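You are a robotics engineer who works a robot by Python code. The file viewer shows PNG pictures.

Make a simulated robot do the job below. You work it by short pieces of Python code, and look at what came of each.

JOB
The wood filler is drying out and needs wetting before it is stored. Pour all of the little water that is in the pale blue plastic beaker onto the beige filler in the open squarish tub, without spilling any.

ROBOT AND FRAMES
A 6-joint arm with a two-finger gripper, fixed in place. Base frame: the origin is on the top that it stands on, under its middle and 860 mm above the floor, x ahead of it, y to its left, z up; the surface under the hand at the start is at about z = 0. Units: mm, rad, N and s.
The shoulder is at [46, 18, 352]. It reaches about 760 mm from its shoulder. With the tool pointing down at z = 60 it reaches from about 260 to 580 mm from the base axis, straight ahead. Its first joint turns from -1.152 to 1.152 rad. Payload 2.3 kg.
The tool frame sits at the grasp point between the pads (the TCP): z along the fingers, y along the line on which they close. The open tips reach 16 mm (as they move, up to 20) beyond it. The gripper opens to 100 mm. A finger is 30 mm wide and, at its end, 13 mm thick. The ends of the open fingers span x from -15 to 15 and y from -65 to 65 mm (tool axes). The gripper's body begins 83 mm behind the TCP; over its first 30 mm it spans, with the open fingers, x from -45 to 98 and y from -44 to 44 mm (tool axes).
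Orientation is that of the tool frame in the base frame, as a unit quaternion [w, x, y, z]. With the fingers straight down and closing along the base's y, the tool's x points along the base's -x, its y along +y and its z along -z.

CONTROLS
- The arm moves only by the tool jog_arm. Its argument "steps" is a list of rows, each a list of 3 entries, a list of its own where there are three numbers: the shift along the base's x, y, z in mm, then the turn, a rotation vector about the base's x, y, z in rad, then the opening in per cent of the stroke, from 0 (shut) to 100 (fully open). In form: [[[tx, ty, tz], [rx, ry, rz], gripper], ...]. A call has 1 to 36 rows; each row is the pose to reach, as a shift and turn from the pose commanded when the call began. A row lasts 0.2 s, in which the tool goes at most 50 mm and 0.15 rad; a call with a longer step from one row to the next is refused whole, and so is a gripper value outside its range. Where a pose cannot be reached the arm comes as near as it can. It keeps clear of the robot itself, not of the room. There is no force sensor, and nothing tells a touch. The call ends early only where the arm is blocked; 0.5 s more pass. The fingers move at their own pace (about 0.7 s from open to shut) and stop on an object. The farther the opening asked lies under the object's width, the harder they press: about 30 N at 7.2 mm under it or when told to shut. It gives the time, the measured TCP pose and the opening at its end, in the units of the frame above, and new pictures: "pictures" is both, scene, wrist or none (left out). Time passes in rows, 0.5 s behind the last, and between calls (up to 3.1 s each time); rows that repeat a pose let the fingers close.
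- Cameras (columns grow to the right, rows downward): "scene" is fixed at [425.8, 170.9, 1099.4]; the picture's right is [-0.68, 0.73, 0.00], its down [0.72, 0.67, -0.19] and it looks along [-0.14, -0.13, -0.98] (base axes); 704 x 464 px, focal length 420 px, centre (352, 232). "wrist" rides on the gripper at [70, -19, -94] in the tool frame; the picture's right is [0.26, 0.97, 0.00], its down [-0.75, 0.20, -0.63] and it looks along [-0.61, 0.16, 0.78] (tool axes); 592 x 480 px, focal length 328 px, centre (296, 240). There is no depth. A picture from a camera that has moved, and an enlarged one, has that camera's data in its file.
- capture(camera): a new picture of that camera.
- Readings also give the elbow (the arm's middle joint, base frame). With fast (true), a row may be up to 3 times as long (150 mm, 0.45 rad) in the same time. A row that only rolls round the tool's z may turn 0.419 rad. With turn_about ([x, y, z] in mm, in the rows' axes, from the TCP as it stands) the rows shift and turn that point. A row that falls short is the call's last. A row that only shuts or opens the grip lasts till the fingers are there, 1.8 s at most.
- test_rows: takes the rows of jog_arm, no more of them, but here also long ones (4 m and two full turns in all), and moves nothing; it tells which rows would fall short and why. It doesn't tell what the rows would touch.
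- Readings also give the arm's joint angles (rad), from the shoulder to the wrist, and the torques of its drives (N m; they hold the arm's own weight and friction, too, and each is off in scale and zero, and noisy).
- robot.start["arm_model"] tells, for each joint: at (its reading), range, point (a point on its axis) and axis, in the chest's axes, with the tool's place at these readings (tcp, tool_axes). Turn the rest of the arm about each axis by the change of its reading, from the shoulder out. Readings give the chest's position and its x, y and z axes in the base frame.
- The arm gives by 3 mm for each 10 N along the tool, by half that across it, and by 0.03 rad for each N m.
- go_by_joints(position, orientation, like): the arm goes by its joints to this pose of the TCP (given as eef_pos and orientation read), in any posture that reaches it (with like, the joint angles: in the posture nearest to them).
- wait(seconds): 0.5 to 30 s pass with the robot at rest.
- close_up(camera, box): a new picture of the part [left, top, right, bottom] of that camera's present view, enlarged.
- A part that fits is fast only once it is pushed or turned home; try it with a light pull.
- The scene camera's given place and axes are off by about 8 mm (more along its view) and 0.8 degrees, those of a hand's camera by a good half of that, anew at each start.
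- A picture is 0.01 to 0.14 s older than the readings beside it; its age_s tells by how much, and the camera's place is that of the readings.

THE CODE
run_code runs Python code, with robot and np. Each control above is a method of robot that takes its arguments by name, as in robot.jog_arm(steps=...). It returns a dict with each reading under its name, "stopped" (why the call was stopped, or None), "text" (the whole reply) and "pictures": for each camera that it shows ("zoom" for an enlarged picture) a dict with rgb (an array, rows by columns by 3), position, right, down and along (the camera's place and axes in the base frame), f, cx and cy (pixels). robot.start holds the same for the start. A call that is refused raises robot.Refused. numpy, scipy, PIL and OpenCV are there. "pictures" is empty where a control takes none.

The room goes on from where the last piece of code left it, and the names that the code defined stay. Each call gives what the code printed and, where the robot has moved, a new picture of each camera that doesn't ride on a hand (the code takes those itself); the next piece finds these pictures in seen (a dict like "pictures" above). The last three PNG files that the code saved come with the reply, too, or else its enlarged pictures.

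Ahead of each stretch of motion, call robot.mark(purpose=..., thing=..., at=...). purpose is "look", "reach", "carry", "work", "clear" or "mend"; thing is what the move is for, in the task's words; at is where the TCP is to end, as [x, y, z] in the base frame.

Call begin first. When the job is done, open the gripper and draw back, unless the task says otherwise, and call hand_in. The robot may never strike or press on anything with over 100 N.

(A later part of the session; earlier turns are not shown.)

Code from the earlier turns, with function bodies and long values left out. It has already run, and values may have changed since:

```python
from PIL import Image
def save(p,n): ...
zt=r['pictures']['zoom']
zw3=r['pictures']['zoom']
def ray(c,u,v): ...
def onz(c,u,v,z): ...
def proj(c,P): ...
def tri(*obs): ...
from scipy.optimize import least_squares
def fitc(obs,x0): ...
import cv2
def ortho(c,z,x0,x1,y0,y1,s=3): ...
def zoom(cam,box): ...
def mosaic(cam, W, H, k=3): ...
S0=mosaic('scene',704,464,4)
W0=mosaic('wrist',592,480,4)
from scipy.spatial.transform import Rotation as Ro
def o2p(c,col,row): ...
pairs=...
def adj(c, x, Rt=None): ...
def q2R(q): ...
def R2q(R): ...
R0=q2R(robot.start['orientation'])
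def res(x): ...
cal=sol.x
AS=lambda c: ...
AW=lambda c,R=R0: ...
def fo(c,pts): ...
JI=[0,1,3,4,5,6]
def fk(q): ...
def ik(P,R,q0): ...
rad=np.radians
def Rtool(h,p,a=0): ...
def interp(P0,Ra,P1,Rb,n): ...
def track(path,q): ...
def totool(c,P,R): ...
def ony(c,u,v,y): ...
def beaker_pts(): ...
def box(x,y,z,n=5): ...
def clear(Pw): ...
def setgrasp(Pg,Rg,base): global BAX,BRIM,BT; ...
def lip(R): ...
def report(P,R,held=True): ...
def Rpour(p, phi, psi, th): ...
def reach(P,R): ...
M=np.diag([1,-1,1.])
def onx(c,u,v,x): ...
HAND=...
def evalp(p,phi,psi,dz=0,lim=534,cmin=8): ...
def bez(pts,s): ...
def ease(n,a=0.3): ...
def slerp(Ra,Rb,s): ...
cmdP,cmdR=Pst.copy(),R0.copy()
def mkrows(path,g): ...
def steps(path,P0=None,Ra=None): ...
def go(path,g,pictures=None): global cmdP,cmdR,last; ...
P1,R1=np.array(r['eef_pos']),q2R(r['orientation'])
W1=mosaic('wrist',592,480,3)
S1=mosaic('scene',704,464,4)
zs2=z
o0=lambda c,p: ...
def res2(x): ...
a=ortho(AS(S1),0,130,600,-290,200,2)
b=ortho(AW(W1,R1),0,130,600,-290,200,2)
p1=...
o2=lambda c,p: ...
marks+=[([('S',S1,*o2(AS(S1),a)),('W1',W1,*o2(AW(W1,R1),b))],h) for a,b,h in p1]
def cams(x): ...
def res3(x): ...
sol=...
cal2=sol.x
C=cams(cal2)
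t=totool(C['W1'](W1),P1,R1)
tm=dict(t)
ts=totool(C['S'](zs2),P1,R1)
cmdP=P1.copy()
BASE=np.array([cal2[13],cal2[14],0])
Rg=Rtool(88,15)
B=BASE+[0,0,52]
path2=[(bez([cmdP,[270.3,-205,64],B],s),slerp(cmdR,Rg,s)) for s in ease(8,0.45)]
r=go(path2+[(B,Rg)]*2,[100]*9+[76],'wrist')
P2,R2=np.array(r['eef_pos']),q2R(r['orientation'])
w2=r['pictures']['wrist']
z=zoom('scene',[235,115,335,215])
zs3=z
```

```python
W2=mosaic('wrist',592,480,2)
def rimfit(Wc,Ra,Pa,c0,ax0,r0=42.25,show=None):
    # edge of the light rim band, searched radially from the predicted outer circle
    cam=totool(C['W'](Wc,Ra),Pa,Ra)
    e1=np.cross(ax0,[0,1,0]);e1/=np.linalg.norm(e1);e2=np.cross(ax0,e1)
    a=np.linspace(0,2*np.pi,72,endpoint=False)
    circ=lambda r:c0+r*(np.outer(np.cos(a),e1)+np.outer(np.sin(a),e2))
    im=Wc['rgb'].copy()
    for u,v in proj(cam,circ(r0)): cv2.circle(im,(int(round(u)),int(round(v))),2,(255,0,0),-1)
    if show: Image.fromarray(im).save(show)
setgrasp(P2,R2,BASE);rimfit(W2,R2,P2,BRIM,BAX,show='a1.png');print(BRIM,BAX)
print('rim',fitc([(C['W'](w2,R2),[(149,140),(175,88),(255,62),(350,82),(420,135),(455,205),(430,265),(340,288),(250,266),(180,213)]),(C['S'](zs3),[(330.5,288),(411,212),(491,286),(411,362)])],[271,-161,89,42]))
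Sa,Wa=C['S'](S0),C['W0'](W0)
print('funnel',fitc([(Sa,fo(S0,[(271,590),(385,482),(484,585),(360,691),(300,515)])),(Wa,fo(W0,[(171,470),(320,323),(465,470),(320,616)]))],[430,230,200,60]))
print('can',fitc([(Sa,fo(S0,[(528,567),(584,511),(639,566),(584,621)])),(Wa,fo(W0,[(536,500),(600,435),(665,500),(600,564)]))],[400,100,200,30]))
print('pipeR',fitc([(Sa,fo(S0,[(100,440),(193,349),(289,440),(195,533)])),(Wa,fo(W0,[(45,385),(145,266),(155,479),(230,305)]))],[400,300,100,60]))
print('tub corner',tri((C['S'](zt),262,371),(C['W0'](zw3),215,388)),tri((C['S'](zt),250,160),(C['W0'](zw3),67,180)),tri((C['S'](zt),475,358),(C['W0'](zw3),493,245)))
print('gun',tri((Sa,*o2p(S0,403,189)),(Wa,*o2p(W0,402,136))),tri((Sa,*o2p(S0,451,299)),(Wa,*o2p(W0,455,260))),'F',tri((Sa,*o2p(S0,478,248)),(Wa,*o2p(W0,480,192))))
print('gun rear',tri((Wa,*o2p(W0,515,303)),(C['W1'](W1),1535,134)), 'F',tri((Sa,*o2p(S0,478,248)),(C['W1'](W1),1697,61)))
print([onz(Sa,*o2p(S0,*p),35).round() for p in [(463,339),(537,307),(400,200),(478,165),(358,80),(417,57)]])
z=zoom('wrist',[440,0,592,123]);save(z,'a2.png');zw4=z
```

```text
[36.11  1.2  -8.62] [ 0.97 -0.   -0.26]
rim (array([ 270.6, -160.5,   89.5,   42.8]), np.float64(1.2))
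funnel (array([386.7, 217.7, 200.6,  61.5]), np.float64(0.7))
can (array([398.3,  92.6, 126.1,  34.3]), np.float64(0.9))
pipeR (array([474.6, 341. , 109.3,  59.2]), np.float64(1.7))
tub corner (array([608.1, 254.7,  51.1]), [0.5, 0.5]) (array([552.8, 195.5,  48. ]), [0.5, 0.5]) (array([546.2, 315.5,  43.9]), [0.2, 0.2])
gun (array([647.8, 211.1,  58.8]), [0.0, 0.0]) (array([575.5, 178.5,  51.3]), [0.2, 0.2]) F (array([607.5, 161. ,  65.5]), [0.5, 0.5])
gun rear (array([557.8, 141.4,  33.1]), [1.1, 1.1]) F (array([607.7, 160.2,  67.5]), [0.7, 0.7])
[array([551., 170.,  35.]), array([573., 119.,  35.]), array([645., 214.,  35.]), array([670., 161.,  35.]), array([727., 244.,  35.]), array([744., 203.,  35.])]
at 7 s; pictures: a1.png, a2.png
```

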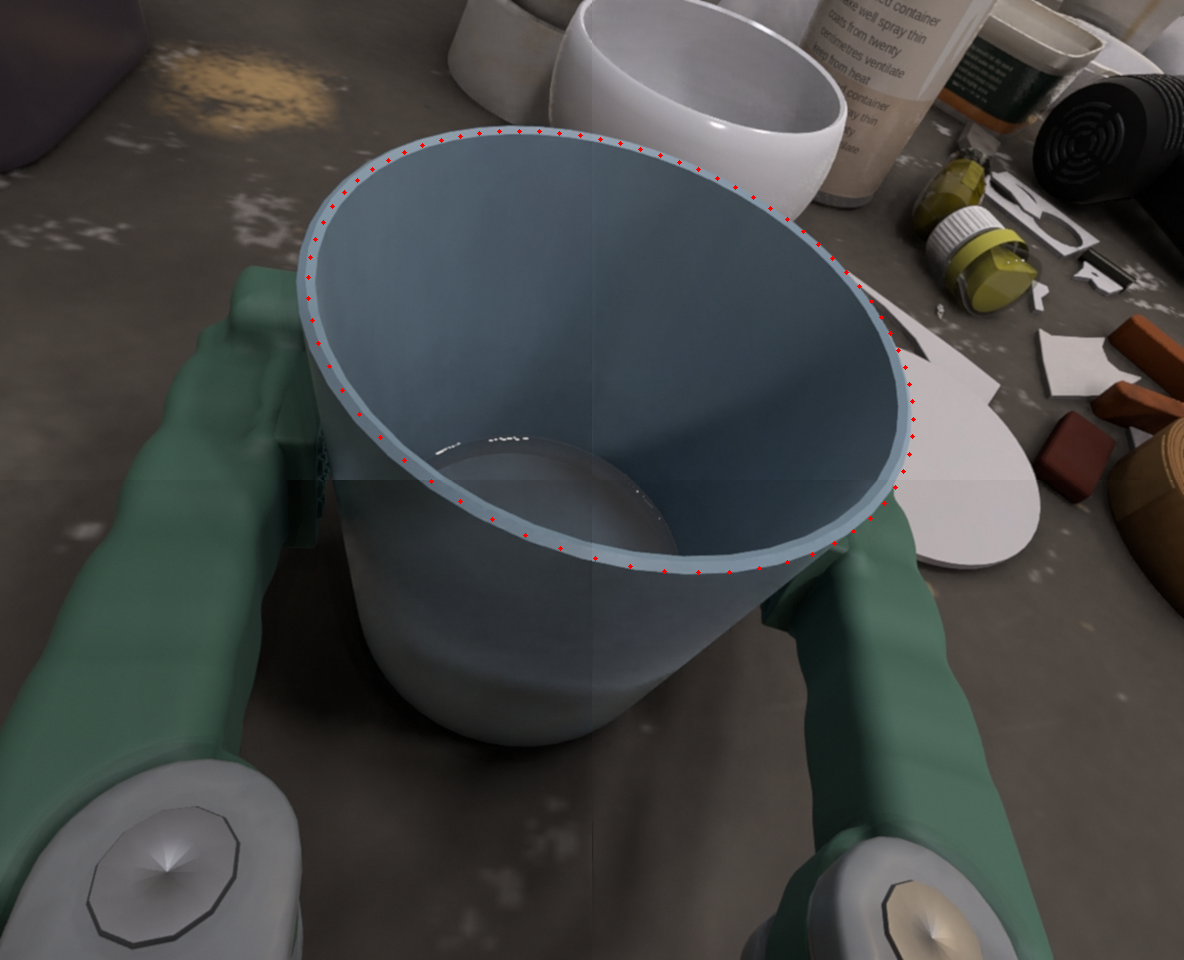

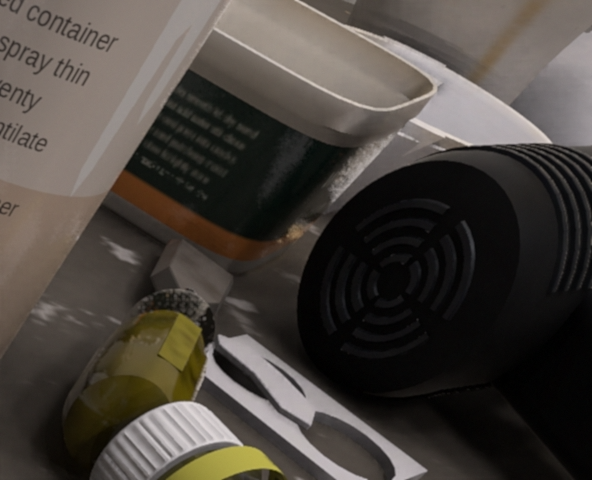

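```python
BASE=np.array([270.8,-160.6,0]);BR=42.5;setgrasp(P2,R2,BASE)
TC=np.array([547,254.])
CYL={'funnel':(387,218,63,202),'can':(398,93,36,130),'noz':(398,93,14,162),'pipeR':(475,341,61,112),'pipeF':(646,342,80,45),'pipeG':(566,459,62,110),'pipeH':(285,90,60,130),'bowl':(305,-5,54,75),'tub':(547,254,62,54),'tape':(530,-120,52,40)}
CAP={'gun':((575,149,33),(756,236,40),35),'handle':((631,147,25),(656,32,25),26)}
HAND['fing']=np.vstack([box((-15,15),(40,58),(-20,20)),box((-15,15),(-58,-40),(-20,20)),box((-15,15),(35,54),(-50,-20)),box((-15,15),(-54,-35),(-50,-20)),box((-15,15),(-48,48),(-83,-50))])
Rrel=Ro.from_euler('z',-88,degrees=True).as_matrix()@R2   # tool in the beaker's frame (hand heads along +x)
PHI,PSI=22,95
def Rp(th,psi=PSI,phi=PHI):
    return (Ro.from_euler('z',psi,degrees=True)*Ro.from_euler('y',th,degrees=True)*Ro.from_euler('z',-phi,degrees=True)).as_matrix()@Rrel
from scipy.interpolate import PchipInterpolator as PI
TH=[55,65,72,80,90,100,110];LZ=PI(TH,[128,114,105,97,91,90,94]);BK=PI(TH,[22,18,17,16,13,9,6])
def pour_pose(th,off=np.zeros(3)):
    R=Rp(th);lo,_,_=lip(R)
    return np.r_[TC+[2,0]-BK(th)*np.array([np.cos(rad(PSI)),np.sin(rad(PSI))]),LZ(th)]+off-lo,R
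Pp0,Rp0=pour_pose(55)
sm=lambda x:(lambda t:t*t*(3-2*t))(np.clip(x,0,1))
ctrl=[B,B+[0,0,150],np.array([470,-110,200.]),np.array([556,110,190.]),Pp0]
ss=np.linspace(0,1,400);cur=np.array([bez(ctrl,s) for s in ss]);arc=np.r_[0,np.cumsum(np.linalg.norm(np.diff(cur,axis=0),axis=1))];print(arc[-1])
def carry_pose(f):
    s=np.interp(f*arc[-1],arc,ss);y=sm((f-0.1)/0.6)
    th=55*np.clip((f-0.55)/0.45,0,1)**1.6
    R=Rp(th,psi=(88+PHI)*(1-y)+PSI*y)
    return bez(ctrl,s),R
def prof(n,a,b):
    t=np.linspace(0,1,2001);v=np.sin(np.minimum(1,t/a)*np.pi/2)**1.3*np.sin(np.minimum(1,(1-t)/b)*np.pi/2)**1.3;s=np.cumsum(v);s=(s-s[0])/(s[-1]-s[0])
    return np.interp(np.arange(1,n+1)/n,t,s)
path3=[carry_pose(f) for f in prof(28,0.25,0.5)]
print(steps(path3));qn=np.array(last['joint angles'])[JI]
pp=[pour_pose(th) for th in TH[1:]]
tr=track(path3+pp,qn)
for (P,R),qq in zip(path3+pp,tr): print(P.round(),round(np.degrees(np.arccos(min(1,(R@BAX)[2])))),qq[:6],round(reach(P,R)),report(P,R))
print(robot.test_rows(steps=mkrows(path3+pp,76))['text'])
tub_px=[(245,200),(247,165),(265,140),(300,131),(364,128),(430,128),(462,140),(478,170),(484,254),(483,330),(470,362),(440,375),(364,380),(300,381),(265,368),(249,340),(245,270)]
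im=zw4['rgb'].copy()
for h,col in((48,(255,0,0)),(53,(0,255,0)),(58,(0,128,255))):
    for u,v in proj(C['W'](zw4,R2),np.array([onz(C['S'](zt),*p,h) for p in tub_px])): cv2.circle(im,(int(u),int(v)),2,col,-1)
Image.fromarray(im).save('a1.png')
```

```text
536.5213882201557
(np.float64(27.82074498480472), 0.10367517223763456)
[ 272. -161.   54.] 0 [0.95 1.56 1.24 0.63 1.58 0.21] 470 {'fing': ('table', 34), 'body': ('table', 32), 'cam': ('table', 99), 'beaker': ('table', 1)}
[ 272. -161.   60.] 0 [0.94 1.54 1.27 0.63 1.58 0.21] 466 {'fing': ('table', 40), 'body': ('table', 39), 'cam': ('table', 106), 'beaker': ('table', 8)}
[ 273. -161.   73.] 0 [0.94 1.49 1.31 0.63 1.58 0.21] 461 {'fing': ('table', 53), 'body': ('table', 51), 'cam': ('table', 118), 'beaker': ('table', 20)}
[ 277. -159.   90.] 0 [0.93 1.44 1.36 0.64 1.58 0.22] 454 {'fing': ('table', 70), 'body': ('table', 68), 'cam': ('table', 136), 'beaker': ('table', 38)}
[ 286. -156.  110.] 0 [0.91 1.38 1.4  0.66 1.59 0.23] 447 {'fing': ('bowl', 86), 'body': ('table', 88), 'cam': ('table', 156), 'beaker': ('table', 58)}
[ 300. -150.  130.] 0 [0.88 1.32 1.43 0.7  1.6  0.26] 442 {'fing': ('bowl', 89), 'body': ('table', 109), 'cam': ('table', 176), 'beaker': ('bowl', 52)}
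[ 320. -141.  148.] 0 [0.84 1.27 1.45 0.75 1.61 0.3 ] 439 {'fing': ('bowl', 85), 'body': ('table', 126), 'cam': ('table', 193), 'beaker': ('bowl', 48)}
[ 341. -129.  161.] 0 [0.8  1.24 1.47 0.81 1.6  0.33] 437 {'fing': ('bowl', 83), 'body': ('table', 139), 'cam': ('bowl', 192), 'beaker': ('bowl', 49)}
[ 363. -114.  170.] 0 [0.75 1.21 1.48 0.88 1.59 0.36] 435 {'fing': ('bowl', 83), 'body': ('table', 148), 'cam': ('bowl', 188), 'beaker': ('bowl', 53)}
[385. -98. 177.] 0 [0.71 1.19 1.49 0.96 1.57 0.39] 433 {'fing': ('bowl', 85), 'body': ('table', 155), 'cam': ('bowl', 183), 'beaker': ('bowl', 58)}
[406. -81. 181.] 0 [0.65 1.17 1.5  1.03 1.54 0.41] 431 {'fing': ('bowl', 88), 'body': ('tape', 144), 'cam': ('bowl', 179), 'beaker': ('bowl', 64)}
[426. -62. 184.] 0 [0.6  1.16 1.51 1.11 1.5  0.43] 430 {'fing': ('bowl', 92), 'body': ('tape', 135), 'cam': ('bowl', 175), 'beaker': ('bowl', 71)}
[445. -42. 186.] 0 [0.55 1.16 1.52 1.18 1.47 0.45] 429 {'fing': ('can', 79), 'body': ('tape', 129), 'cam': ('bowl', 173), 'beaker': ('can', 68)}
[463. -21. 186.] 1 [0.49 1.15 1.52 1.25 1.43 0.46] 428 {'fing': ('can', 61), 'body': ('tape', 127), 'cam': ('can', 171), 'beaker': ('can', 58)}
[480.   1. 185.] 3 [0.43 1.13 1.53 1.3  1.35 0.47] 426 {'fing': ('can', 47), 'body': ('tape', 129), 'cam': ('noz', 153), 'beaker': ('can', 52)}
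[496.  23. 183.] 7 [0.36 1.1  1.54 1.33 1.26 0.48] 425 {'fing': ('can', 39), 'body': ('can', 121), 'cam': ('noz', 134), 'beaker': ('can', 51)}
[510.  46. 181.] 12 [0.29 1.07 1.54 1.35 1.16 0.5 ] 425 {'fing': ('can', 37), 'body': ('can', 107), 'cam': ('noz', 118), 'beaker': ('can', 52)}
[521.  68. 178.] 18 [0.22 1.04 1.54 1.35 1.04 0.53] 425 {'fing': ('can', 41), 'body': ('can', 96), 'cam': ('noz', 106), 'beaker': ('can', 57)}
[531.  89. 174.] 24 [0.15 1.01 1.53 1.33 0.93 0.57] 426 {'fing': ('can', 47), 'body': ('noz', 88), 'cam': ('noz', 99), 'beaker': ('gun', 61)}
[539. 108. 169.] 30 [0.08 0.99 1.52 1.3  0.81 0.62] 428 {'fing': ('can', 53), 'body': ('noz', 81), 'cam': ('noz', 96), 'beaker': ('gun', 49)}
[545. 125. 165.] 36 [0.01 0.98 1.51 1.24 0.7  0.7 ] 431 {'fing': ('can', 59), 'body': ('noz', 77), 'cam': ('funnel', 84), 'beaker': ('gun', 39)}
[549. 140. 160.] 41 [-0.05  0.97  1.49  1.15  0.6   0.79] 434 {'fing': ('funnel', 57), 'body': ('funnel', 73), 'cam': ('funnel', 71), 'beaker': ('gun', 31)}
[552. 153. 155.] 45 [-0.11  0.97  1.47  1.05  0.53  0.91] 437 {'fing': ('funnel', 53), 'body': ('funnel', 62), 'cam': ('funnel', 61), 'beaker': ('gun', 25)}
[554. 163. 151.] 49 [-0.15  0.98  1.45  0.94  0.47  1.03] 441 {'fing': ('funnel', 50), 'body': ('funnel', 54), 'cam': ('funnel', 53), 'beaker': ('gun', 21)}
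[555. 170. 147.] 52 [-0.18  0.98  1.43  0.83  0.44  1.13] 443 {'fing': ('funnel', 47), 'body': ('funnel', 48), 'cam': ('funnel', 47), 'beaker': ('gun', 18)}
[555. 174. 144.] 54 [-0.2   0.99  1.42  0.75  0.42  1.21] 445 {'fing': ('funnel', 45), 'body': ('funnel', 45), 'cam': ('funnel', 44), 'beaker': ('gun', 16)}
[555. 176. 143.] 55 [-0.21  0.99  1.41  0.71  0.41  1.26] 446 {'fing': ('funnel', 44), 'body': ('funnel', 43), 'cam': ('funnel', 42), 'beaker': ('gun', 15)}
[555. 177. 142.] 55 [-0.21  0.99  1.41  0.69  0.4   1.27] 446 {'fing': ('funnel', 44), 'body': ('funnel', 43), 'cam': ('funnel', 42), 'beaker': ('gun', 15)}
[554. 184. 138.] 65 [-0.3   1.    1.37  0.17  0.39  1.77] 453 {'fing': ('funnel', 35), 'body': ('funnel', 34), 'cam': ('funnel', 35), 'beaker': ('gun', 14)}
[554. 188. 135.] 72 [-0.35  1.02  1.32 -0.16  0.44  2.08] 460 {'fing': ('funnel', 31), 'body': ('funnel', 28), 'cam': ('funnel', 31), 'beaker': ('gun', 16)}
[553. 194. 134.] 80 [-0.41  1.06  1.25 -0.41  0.55  2.31] 469 {'fing': ('funnel', 28), 'body': ('funnel', 25), 'cam': ('funnel', 27), 'beaker': ('gun', 20)}
[552. 204. 135.] 90 [-0.49  1.12  1.13 -0.6   0.74  2.45] 485 {'fing': ('funnel', 26), 'body': ('funnel', 23), 'cam': ('funnel', 28), 'beaker': ('gun', 29)}
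[551. 216. 139.] 100 [-0.56  1.21  0.95 -0.71  0.96  2.48] 505 {'fing': ('funnel', 25), 'body': ('funnel', 23), 'cam': ('funnel', 36), 'beaker': ('tub', 36)}
[550. 228. 148.] 110 [-0.63  1.34  0.7  -0.78  1.2   2.43] 526 {'fing': ('funnel', 28), 'body': ('funnel', 27), 'cam': ('pipeR', 28), 'beaker': ('pipeR', 33)}
every row is in reach
at 7 s; pictures: scene, a1.png
```

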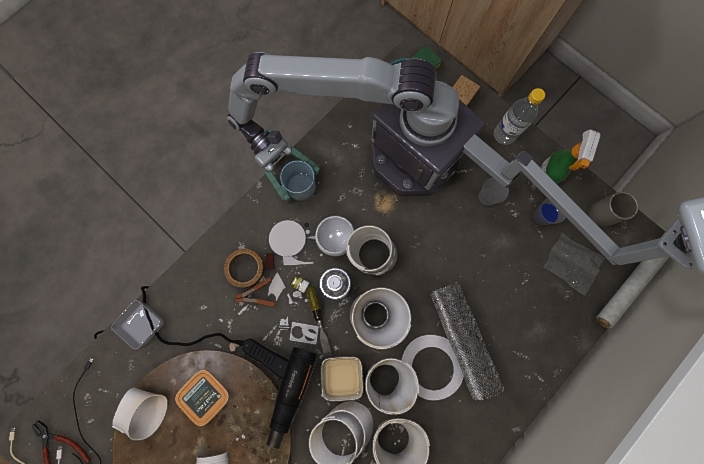

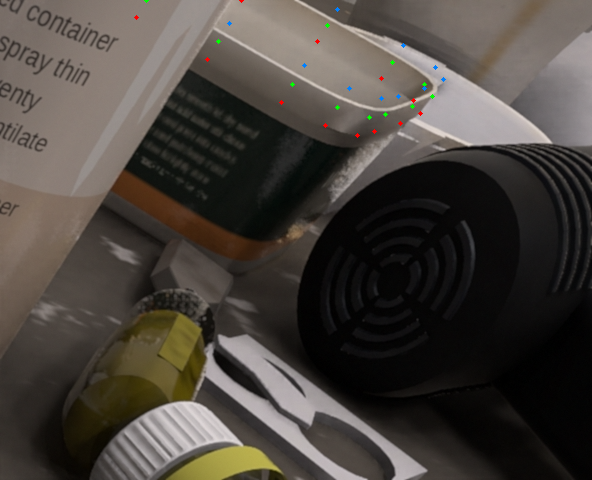

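```python
LZ=PI(TH,[132,117,107,98,92,91,94])
Pp0,Rp0=pour_pose(55);ctrl[-1]=Pp0
cur=np.array([bez(ctrl,s) for s in ss]);arc=np.r_[0,np.cumsum(np.linalg.norm(np.diff(cur,axis=0),axis=1))]
path3=[carry_pose(f) for f in prof(27,0.25,0.5)]
print(steps(path3))
robot.mark(purpose='carry',thing='pale blue plastic beaker',at=Pp0.tolist())
r=go(path3,76,'wrist')
P3,R3=np.array(r['eef_pos']),q2R(r['orientation'])
W3=mosaic('wrist',592,480,2)
tubrim=np.array([onz(C['S'](zt),*p,55) for p in tub_px])
def overlay(Wc,P,R,name):
    rimfit(Wc,R,P,BRIM,BAX,r0=BR,show=name);im=np.array(Image.open(name))
    for u,v in proj(C['W'](Wc,R),tubrim): cv2.circle(im,(int(u),int(v)),3,(0,255,0),-1)
    L=P+lip(R)[0];print('lip',L,lip(R)[1:])
    for X,col in((L,(255,255,0)),([L[0],L[1],25],(0,255,255))):
        u,v=proj(C['W'](Wc,R),X);cv2.circle(im,(int(u),int(v)),5,col,1)
    Image.fromarray(im).save(name)
overlay(W3,P3,R3,'a1.png')
z=zoom('scene',[270,280,450,430]);save(z,'a2.png')
```

```text
(np.float64(28.800596256971122), 0.10796381125614601)
time: 12.5
eef_pos: [554.4, 176.3, 146.8]
orientation: [-0.009, 0.713, 0.658, 0.241]
width: 85.8
joint angles: [-0.215, 0.984, 0.0, 1.412, 0.688, 0.41, 1.276]
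joint torques: [-0.43, -13.02, -0.72, -3.69, 0.18, -0.03, 0.12]
elbow: [304.5, 69.0, 494.8]
joints allow a turn about the tool's z of: [1.745, -4.189]
chest position: [-0.3, 0.7, 352.1]
chest axes: [[1.0, 0.0, 0.0], [0.0, 1.0, 0.0], [0.0, 0.0, 1.0]]
stopped None err [-0.31 -0.5   0.36] [-1.38 -0.88  2.66]
lip [550.44 231.55 132.28] (np.float64(55.0834321814183), np.float64(95.18282846640119))
at 12 s; pictures: scene, a1.png, a2.png
```

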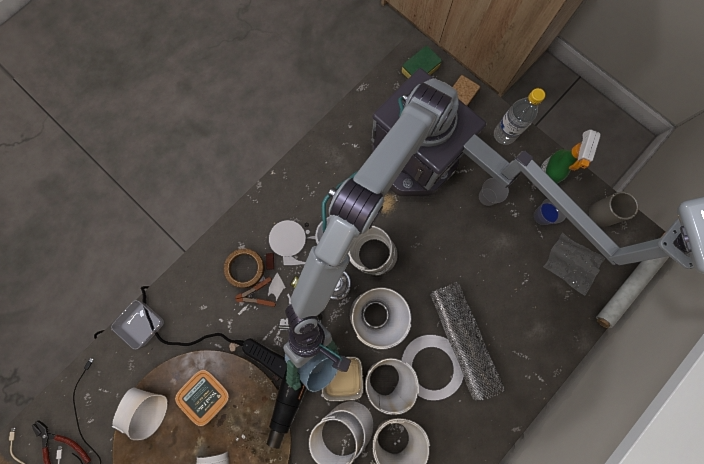

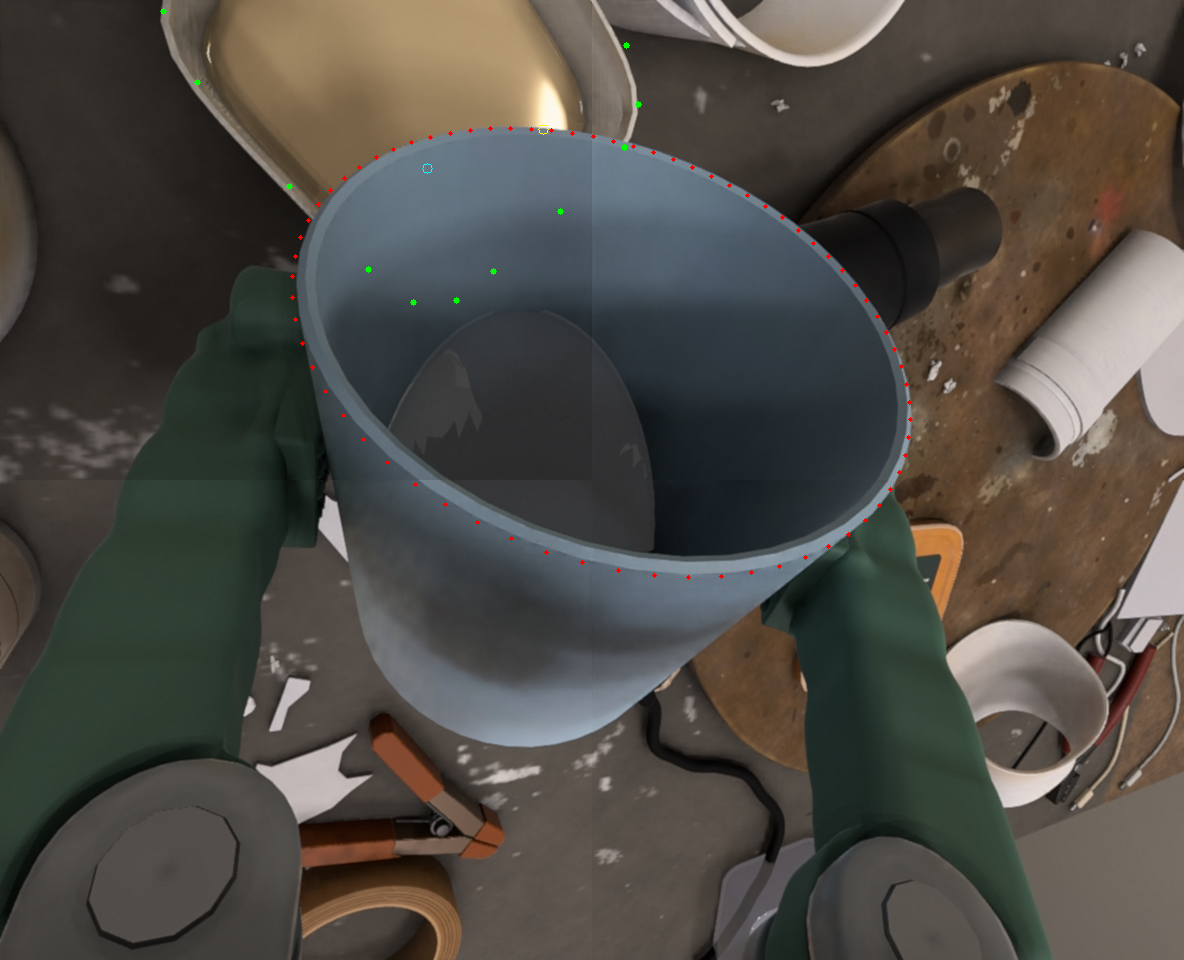

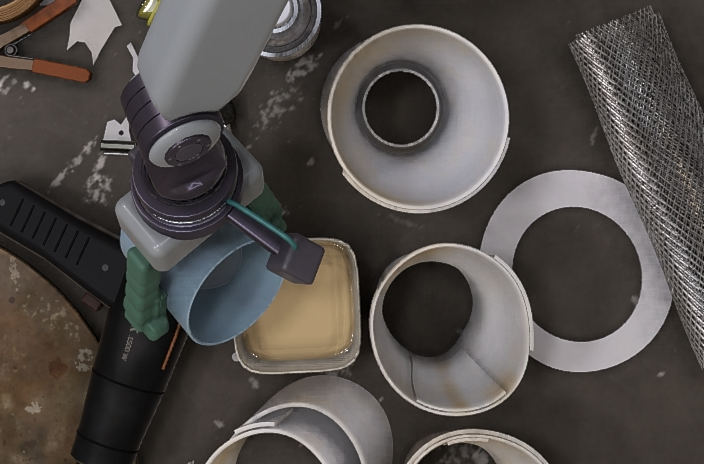

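```python
ths=55+55*prof(21,0.12,0.22)
path4=[pour_pose(th) for th in ths]
print(ths.round(),steps(path4),min(min(report(P,R).values(),key=lambda t:t[1])[1] for P,R in path4))
robot.mark(purpose='work',thing='pour the water from the beaker onto the filler in the tub',at=path4[-1][0].tolist())
r=go(path4,76,'wrist')
P4,R4=np.array(r['eef_pos']),q2R(r['orientation'])
save(r['pictures']['wrist'],'w.png')
W4=mosaic('wrist',592,480,2);overlay(W4,P4,R4,'a1.png')
z=zoom('scene',[270,300,450,440]);save(z,'a2.png')
```

```text
[ 56.  58.  61.  64.  67.  70.  73.  76.  79.  82.  85.  88.  91.  95.  98. 101. 104. 106. 108. 110. 110.] (np.float64(4.122463818290564), 0.053224065922880204) 17
time: 16.9
eef_pos: [550.5, 228.0, 146.7]
orientation: [0.349, 0.628, 0.693, -0.057]
width: 85.8
joint angles: [-0.632, 1.339, 0.0, 0.703, -0.789, 1.199, 2.443]
joint torques: [-0.76, -14.51, -0.78, -3.68, -0.57, 0.39, 0.12]
elbow: [277.1, 202.9, 395.0]
joints allow a turn about the tool's z of: [0.524, -5.411]
chest position: [-0.3, 0.7, 352.1]
chest axes: [[1.0, 0.0, 0.0], [0.0, 1.0, 0.0], [0.0, 0.0, 1.0]]
stopped None err [ 0.28 -0.06 -0.97] [ 0.23 -7.37  0.77]
lip [549.85 247.95  93.03] (np.float64(110.02305876076458), np.float64(94.8903616733562))
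at 17 s; pictures: scene, w.png, a1.png, a2.png
```

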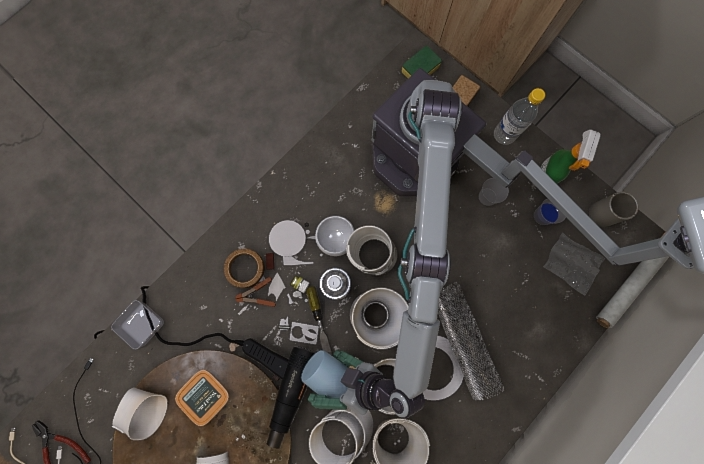

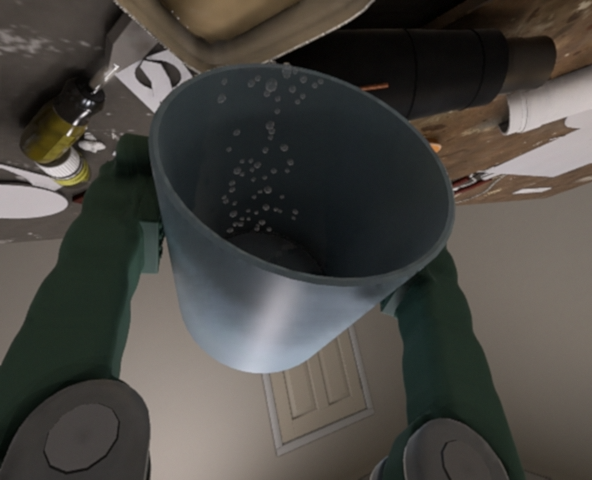

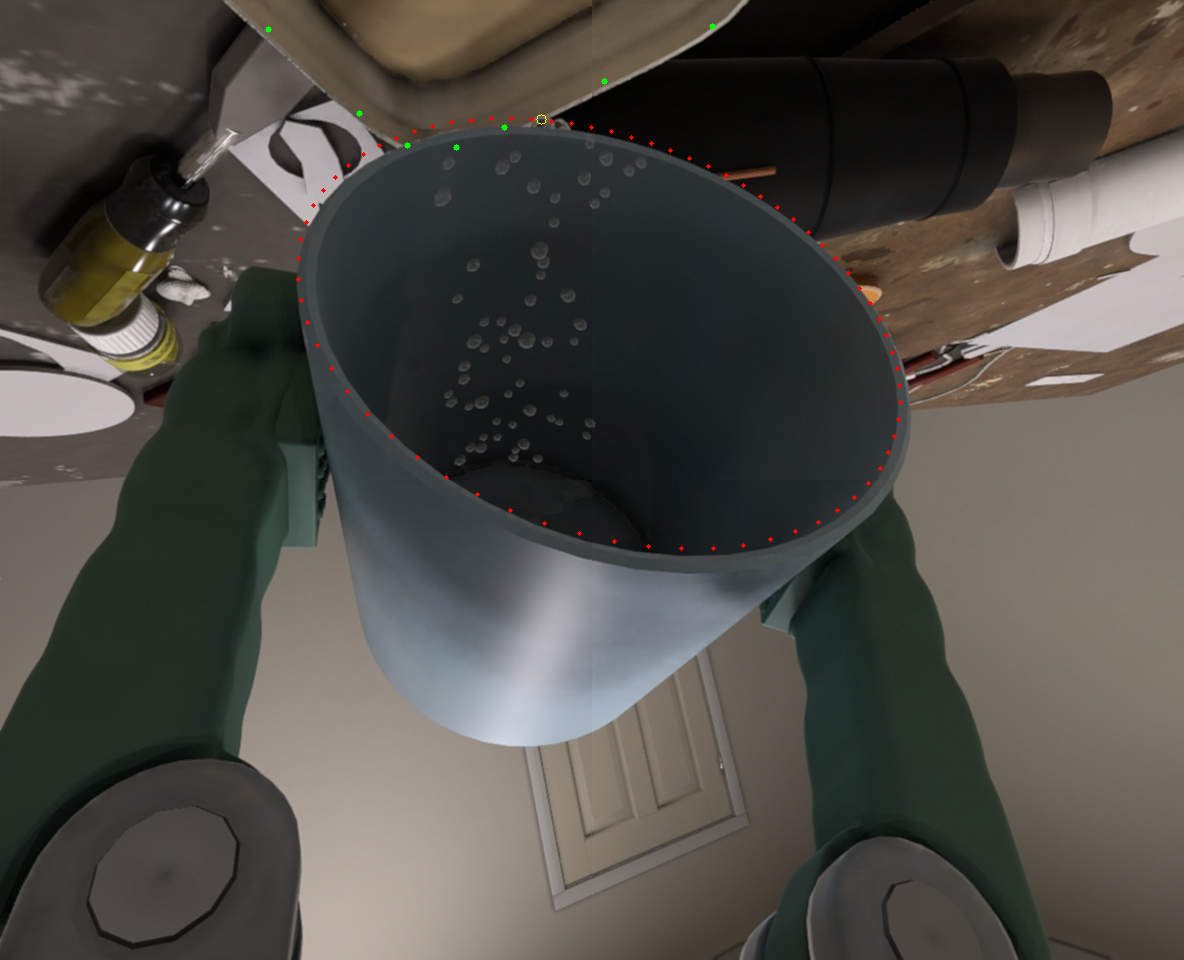

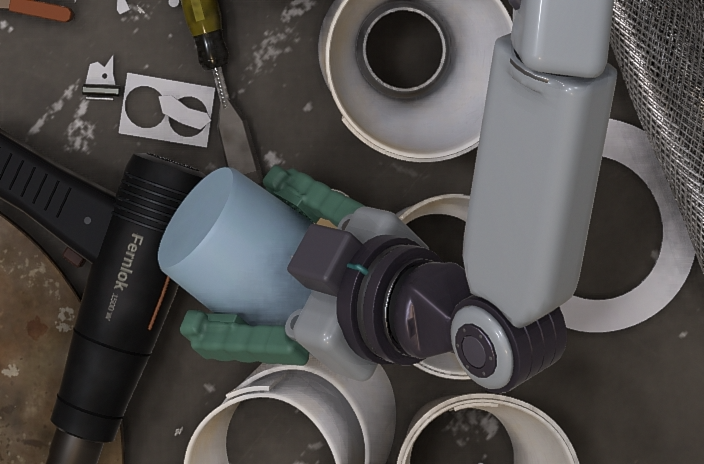

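```python
r=robot.close_up(camera='wrist',box=[150,0,400,290]);print(r['text']);save(r['pictures']['zoom'],'a1.png')
z=zoom('wrist',[220,20,320,101]);save(z,'a2.png')
```

```text
1.66 times; it has an f, cx and cy of its own
at 17 s; pictures: a1.png, a2.png
```

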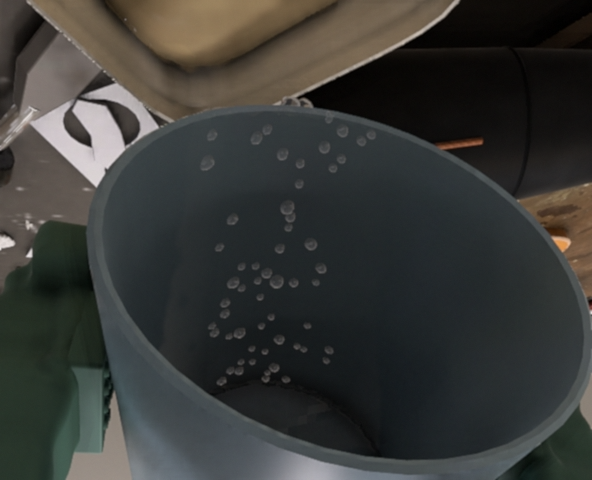

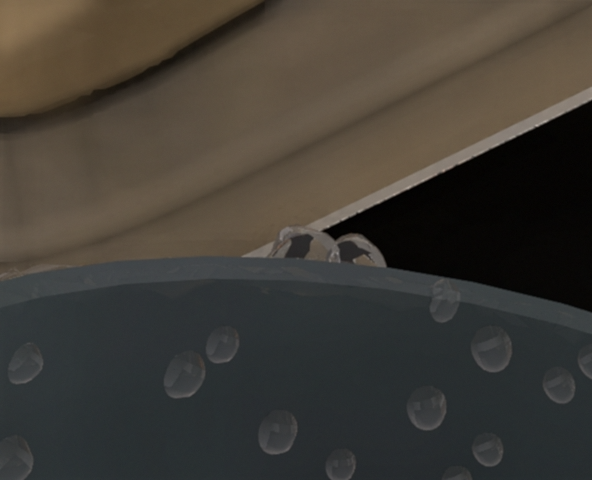

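```python
robot.wait(seconds=1.5)
z=zoom('wrist',[150,0,400,290]);save(z,'a1.png')
```

```text
at 19 s; pictures: scene, a1.png
```

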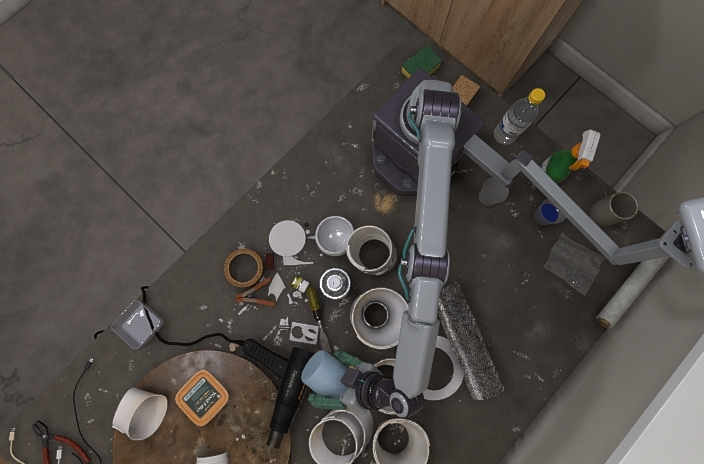

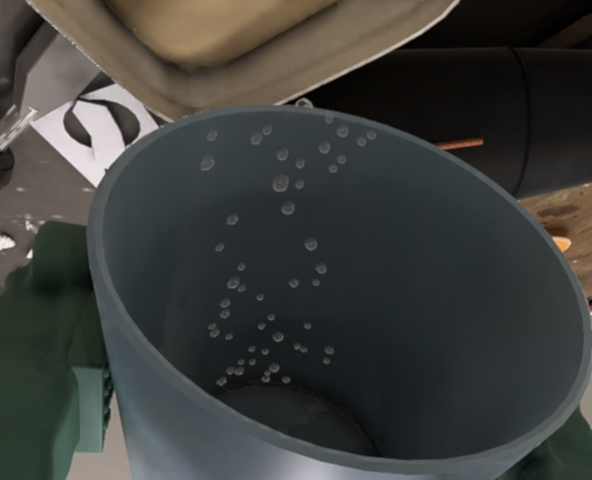

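```python
robot.wait(seconds=1.5)
z=zoom('wrist',[150,0,400,290]);save(z,'a1.png')
Pend=B+[0,0.3,0.0]
dense=[pour_pose(th,off=np.array([0,0,6*sm((110-th)/30)])) for th in np.linspace(110,55,111)]
for f in np.linspace(1,0,401)[1:]:
    P,R=carry_pose(f);dense.append((P+np.array([0,0,6*sm((f-0.6)/0.3)])+(Pend-B)*(1-sm(f/0.2)),R if f>0.1 else slerp(R,Rg,1-f/0.1)))
cost=np.r_[0,np.cumsum([np.hypot(np.linalg.norm(b[0]-a[0])/34,Ro.from_matrix(b[1]@a[1].T).magnitude()/0.105) for a,b in zip(dense,dense[1:])])];print(cost[-1])
path5=[dense[int(np.argmin(abs(cost-c*cost[-1])))] for c in prof(36,0.1,0.3)]
print(steps(path5),[min(report(P,R).values(),key=lambda t:t[1])[1] for P,R in path5],[round(P[2]) for P,R in path5[-8:]])
tr=track(path5,np.array(last['joint angles'])[JI]);print(np.abs(np.diff(tr[:,:6],axis=0)).max(0),tr[:,6].max())
assert steps(path5)[0]<50 and steps(path5)[1]<0.15 and min(min(report(P,R).values(),key=lambda t:t[1])[1] for P,R in path5[:28])>14
robot.mark(purpose='carry',thing='pale blue plastic beaker',at=Pend.tolist())
r=go(path5,76,'wrist');save(r['pictures']['wrist'],'w.png')
zt2=zoom('scene',[280,335,400,415]);save(zt2,'a2.png')
```

```text
30.176761496510487
(np.float64(32.12795928091579), 0.10471975511965996) [27, 26, 24, 24, 24, 26, 25, 23, 23, 24, 26, 31, 37, 44, 52, 54, 48, 42, 39, 41, 47, 57, 69, 70, 62, 55, 50, 48, 50, 57, 44, 28, 14, 5, 1, 0] [135, 116, 97, 80, 67, 57, 53, 52]
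[0.07 0.07 0.12 0.31 0.13 0.29] 4.296497962334581e-13
time: 27.4
eef_pos: [271.3, -159.6, 52.3]
orientation: [-0.423, 0.571, 0.551, 0.437]
width: 85.8
joint angles: [0.946, 1.56, 0.0, 1.248, 0.635, 1.573, 0.202]
joint torques: [-0.51, -10.42, -0.76, -1.16, 0.19, 0.94, 0.1]
elbow: [200.6, -278.5, 328.1]
joints allow a turn about the tool's z of: [2.793, -3.142]
chest position: [-0.3, 0.7, 352.1]
chest axes: [[1.0, 0.0, 0.0], [0.0, 1.0, 0.0], [0.0, 0.0, 1.0]]
stopped None err [-0.3   1.06  0.3 ] [-1.03  1.53  0.4 ]
at 27 s; pictures: scene, a1.png, w.png, a2.png
```

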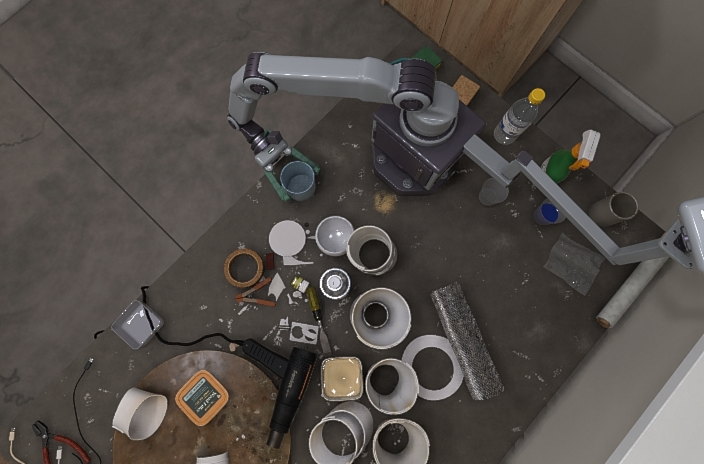

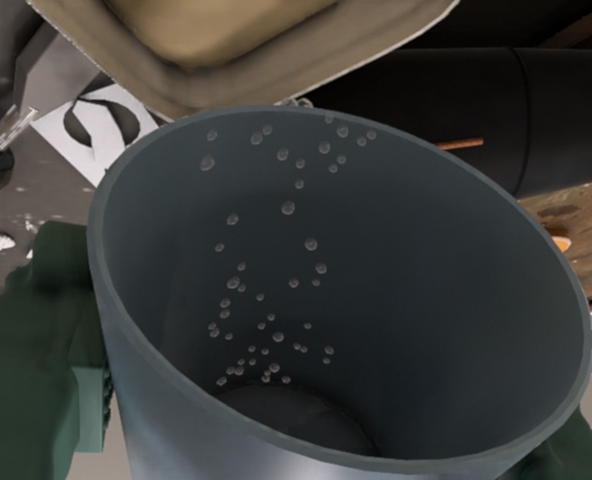

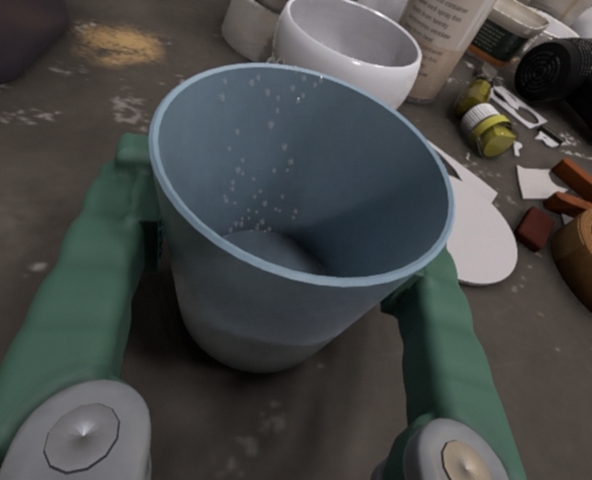

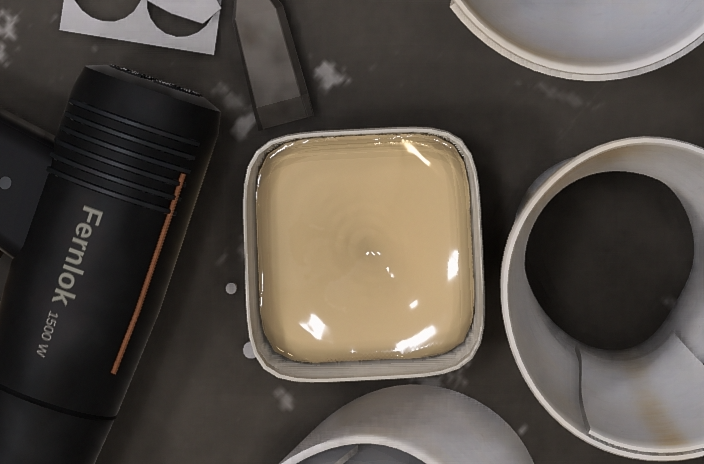

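```python
Pout=np.array([272,-245,140.]);Rout=Rtool(88,28)
path6=[(cmdP.copy(),cmdR.copy())]+[(bez([cmdP,[270,-225,66],Pout],s),slerp(cmdR,Rout,s)) for s in ease(9,0.45)]
print(steps(path6),track(path6,np.array(last['joint angles'])[JI])[-3:])
robot.mark(purpose='clear',thing='pale blue plastic beaker',at=Pout.tolist())
r=go(path6,100,'wrist');save(r['pictures']['wrist'],'w.png')
z=zoom('scene',[240,140,360,220]);save(z,'a1.png')
S2=mosaic('scene',704,464,4)
d=np.abs(cv2.GaussianBlur(S2['rgb'],(0,0),1.5).astype(int)-cv2.GaussianBlur(S1['rgb'],(0,0),1.5).astype(int)).max(2)
sl=np.s_[500:1856,700:2100]
Image.fromarray(np.hstack([S2['rgb'][sl],np.repeat(np.clip(d[sl]*6,0,255).astype(np.uint8)[...,None],3,2)])).resize((1750,848)).save('a2.png')
```

```text
(np.float64(22.01048854452675), 0.04024963746095293) [[1.02 1.31 1.21 0.52 1.64 0.33 0.  ]
 [1.02 1.27 1.23 0.51 1.64 0.34 0.  ]
 [1.02 1.26 1.23 0.51 1.64 0.34 0.  ]]
time: 30.1
eef_pos: [272.2, -246.8, 139.9]
orientation: [-0.358, 0.618, 0.593, 0.372]
width: 100.2
joint angles: [1.023, 1.264, 0.0, 1.23, 0.513, 1.642, 0.342]
joint torques: [-0.35, -12.74, -0.8, -1.53, 0.27, 0.9, 0.05]
elbow: [175.7, -290.7, 415.8]
joints allow a turn about the tool's z of: [2.618, -3.316]
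chest position: [-0.3, 0.7, 352.1]
chest axes: [[1.0, 0.0, 0.0], [0.0, 1.0, 0.0], [0.0, 0.0, 1.0]]
stopped None err [ 0.2 -1.8 -0.1] [ 2.88  1.19 -5.6 ]
at 30 s; pictures: scene, w.png, a1.png, a2.png
```

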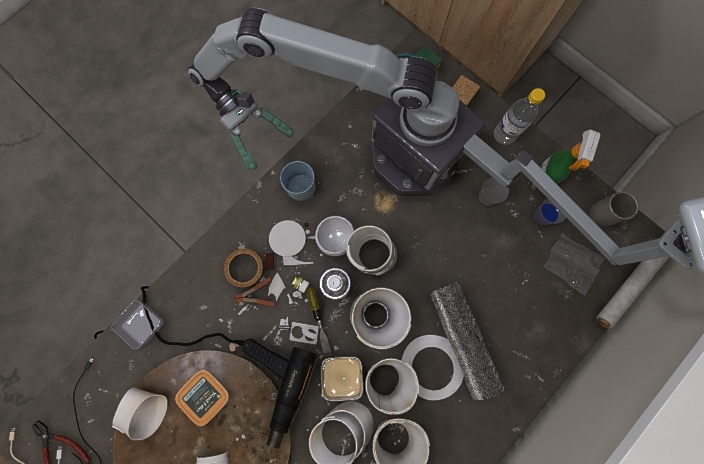

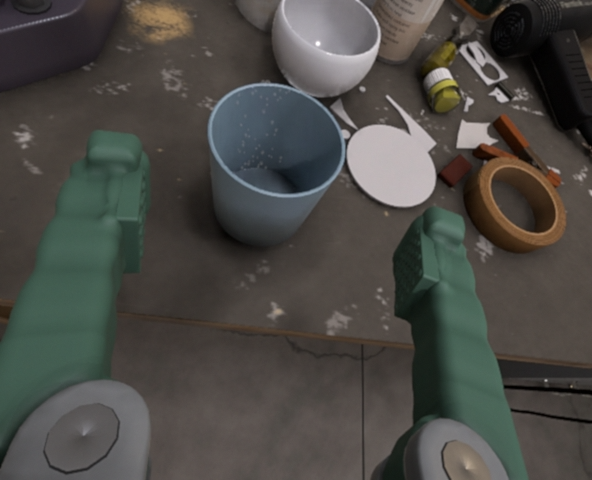

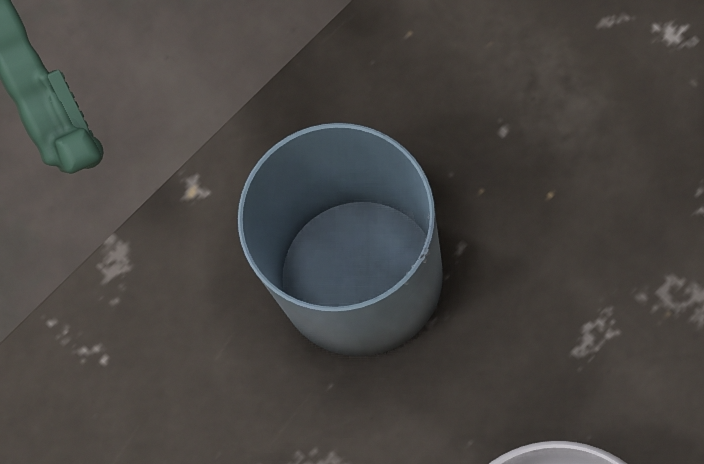

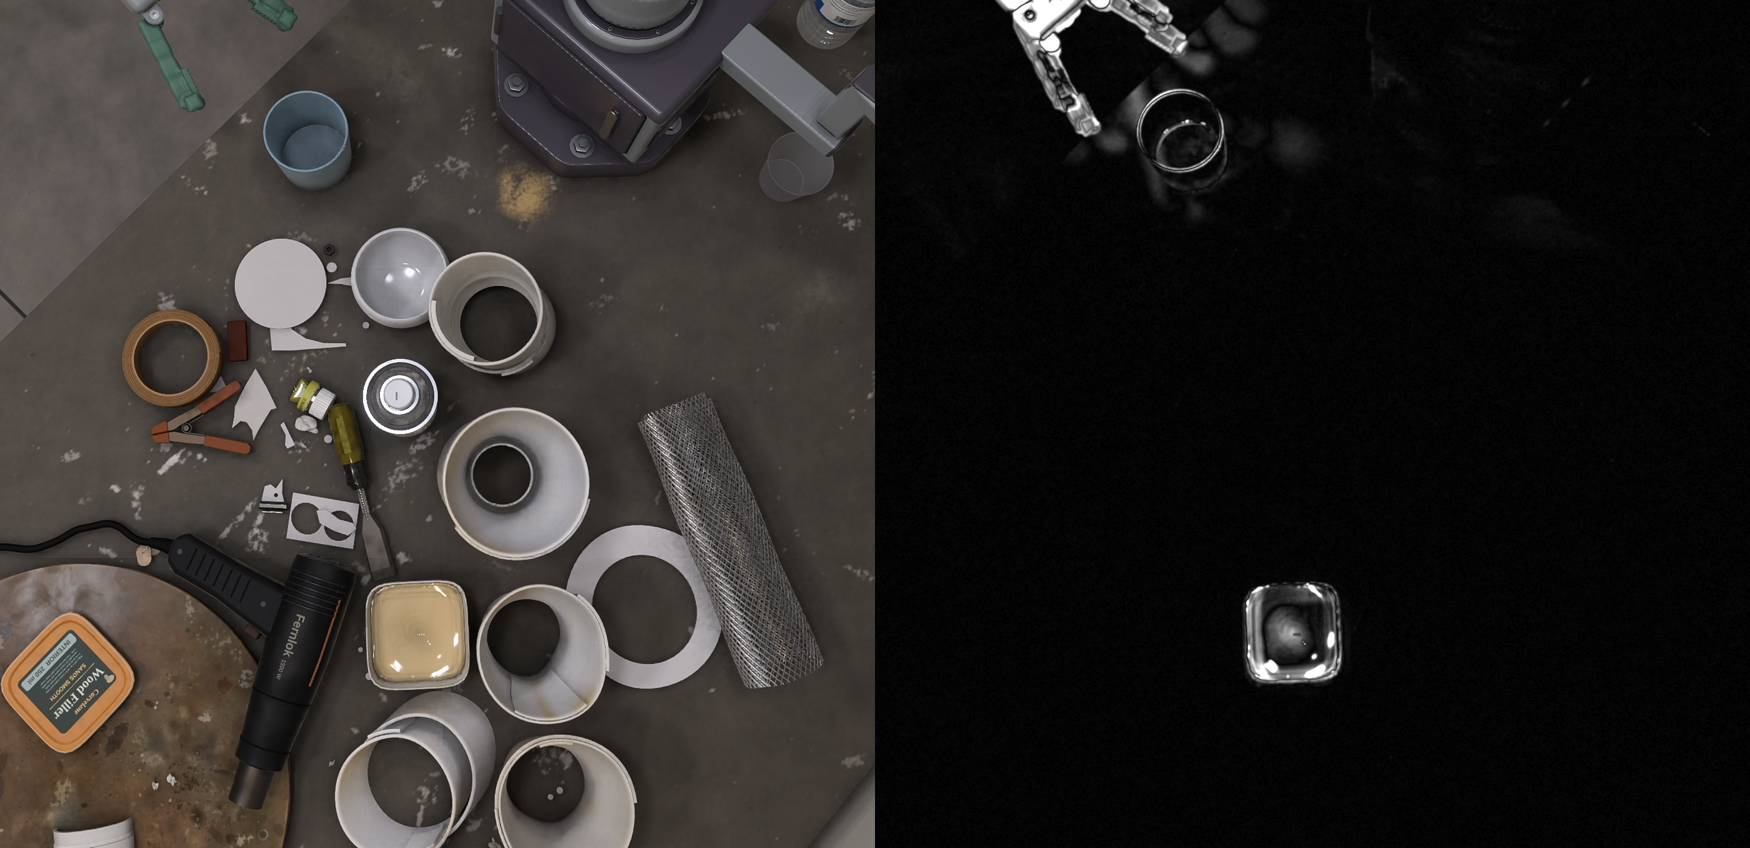

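Request:
hand_in()

```text
Handed in.
```

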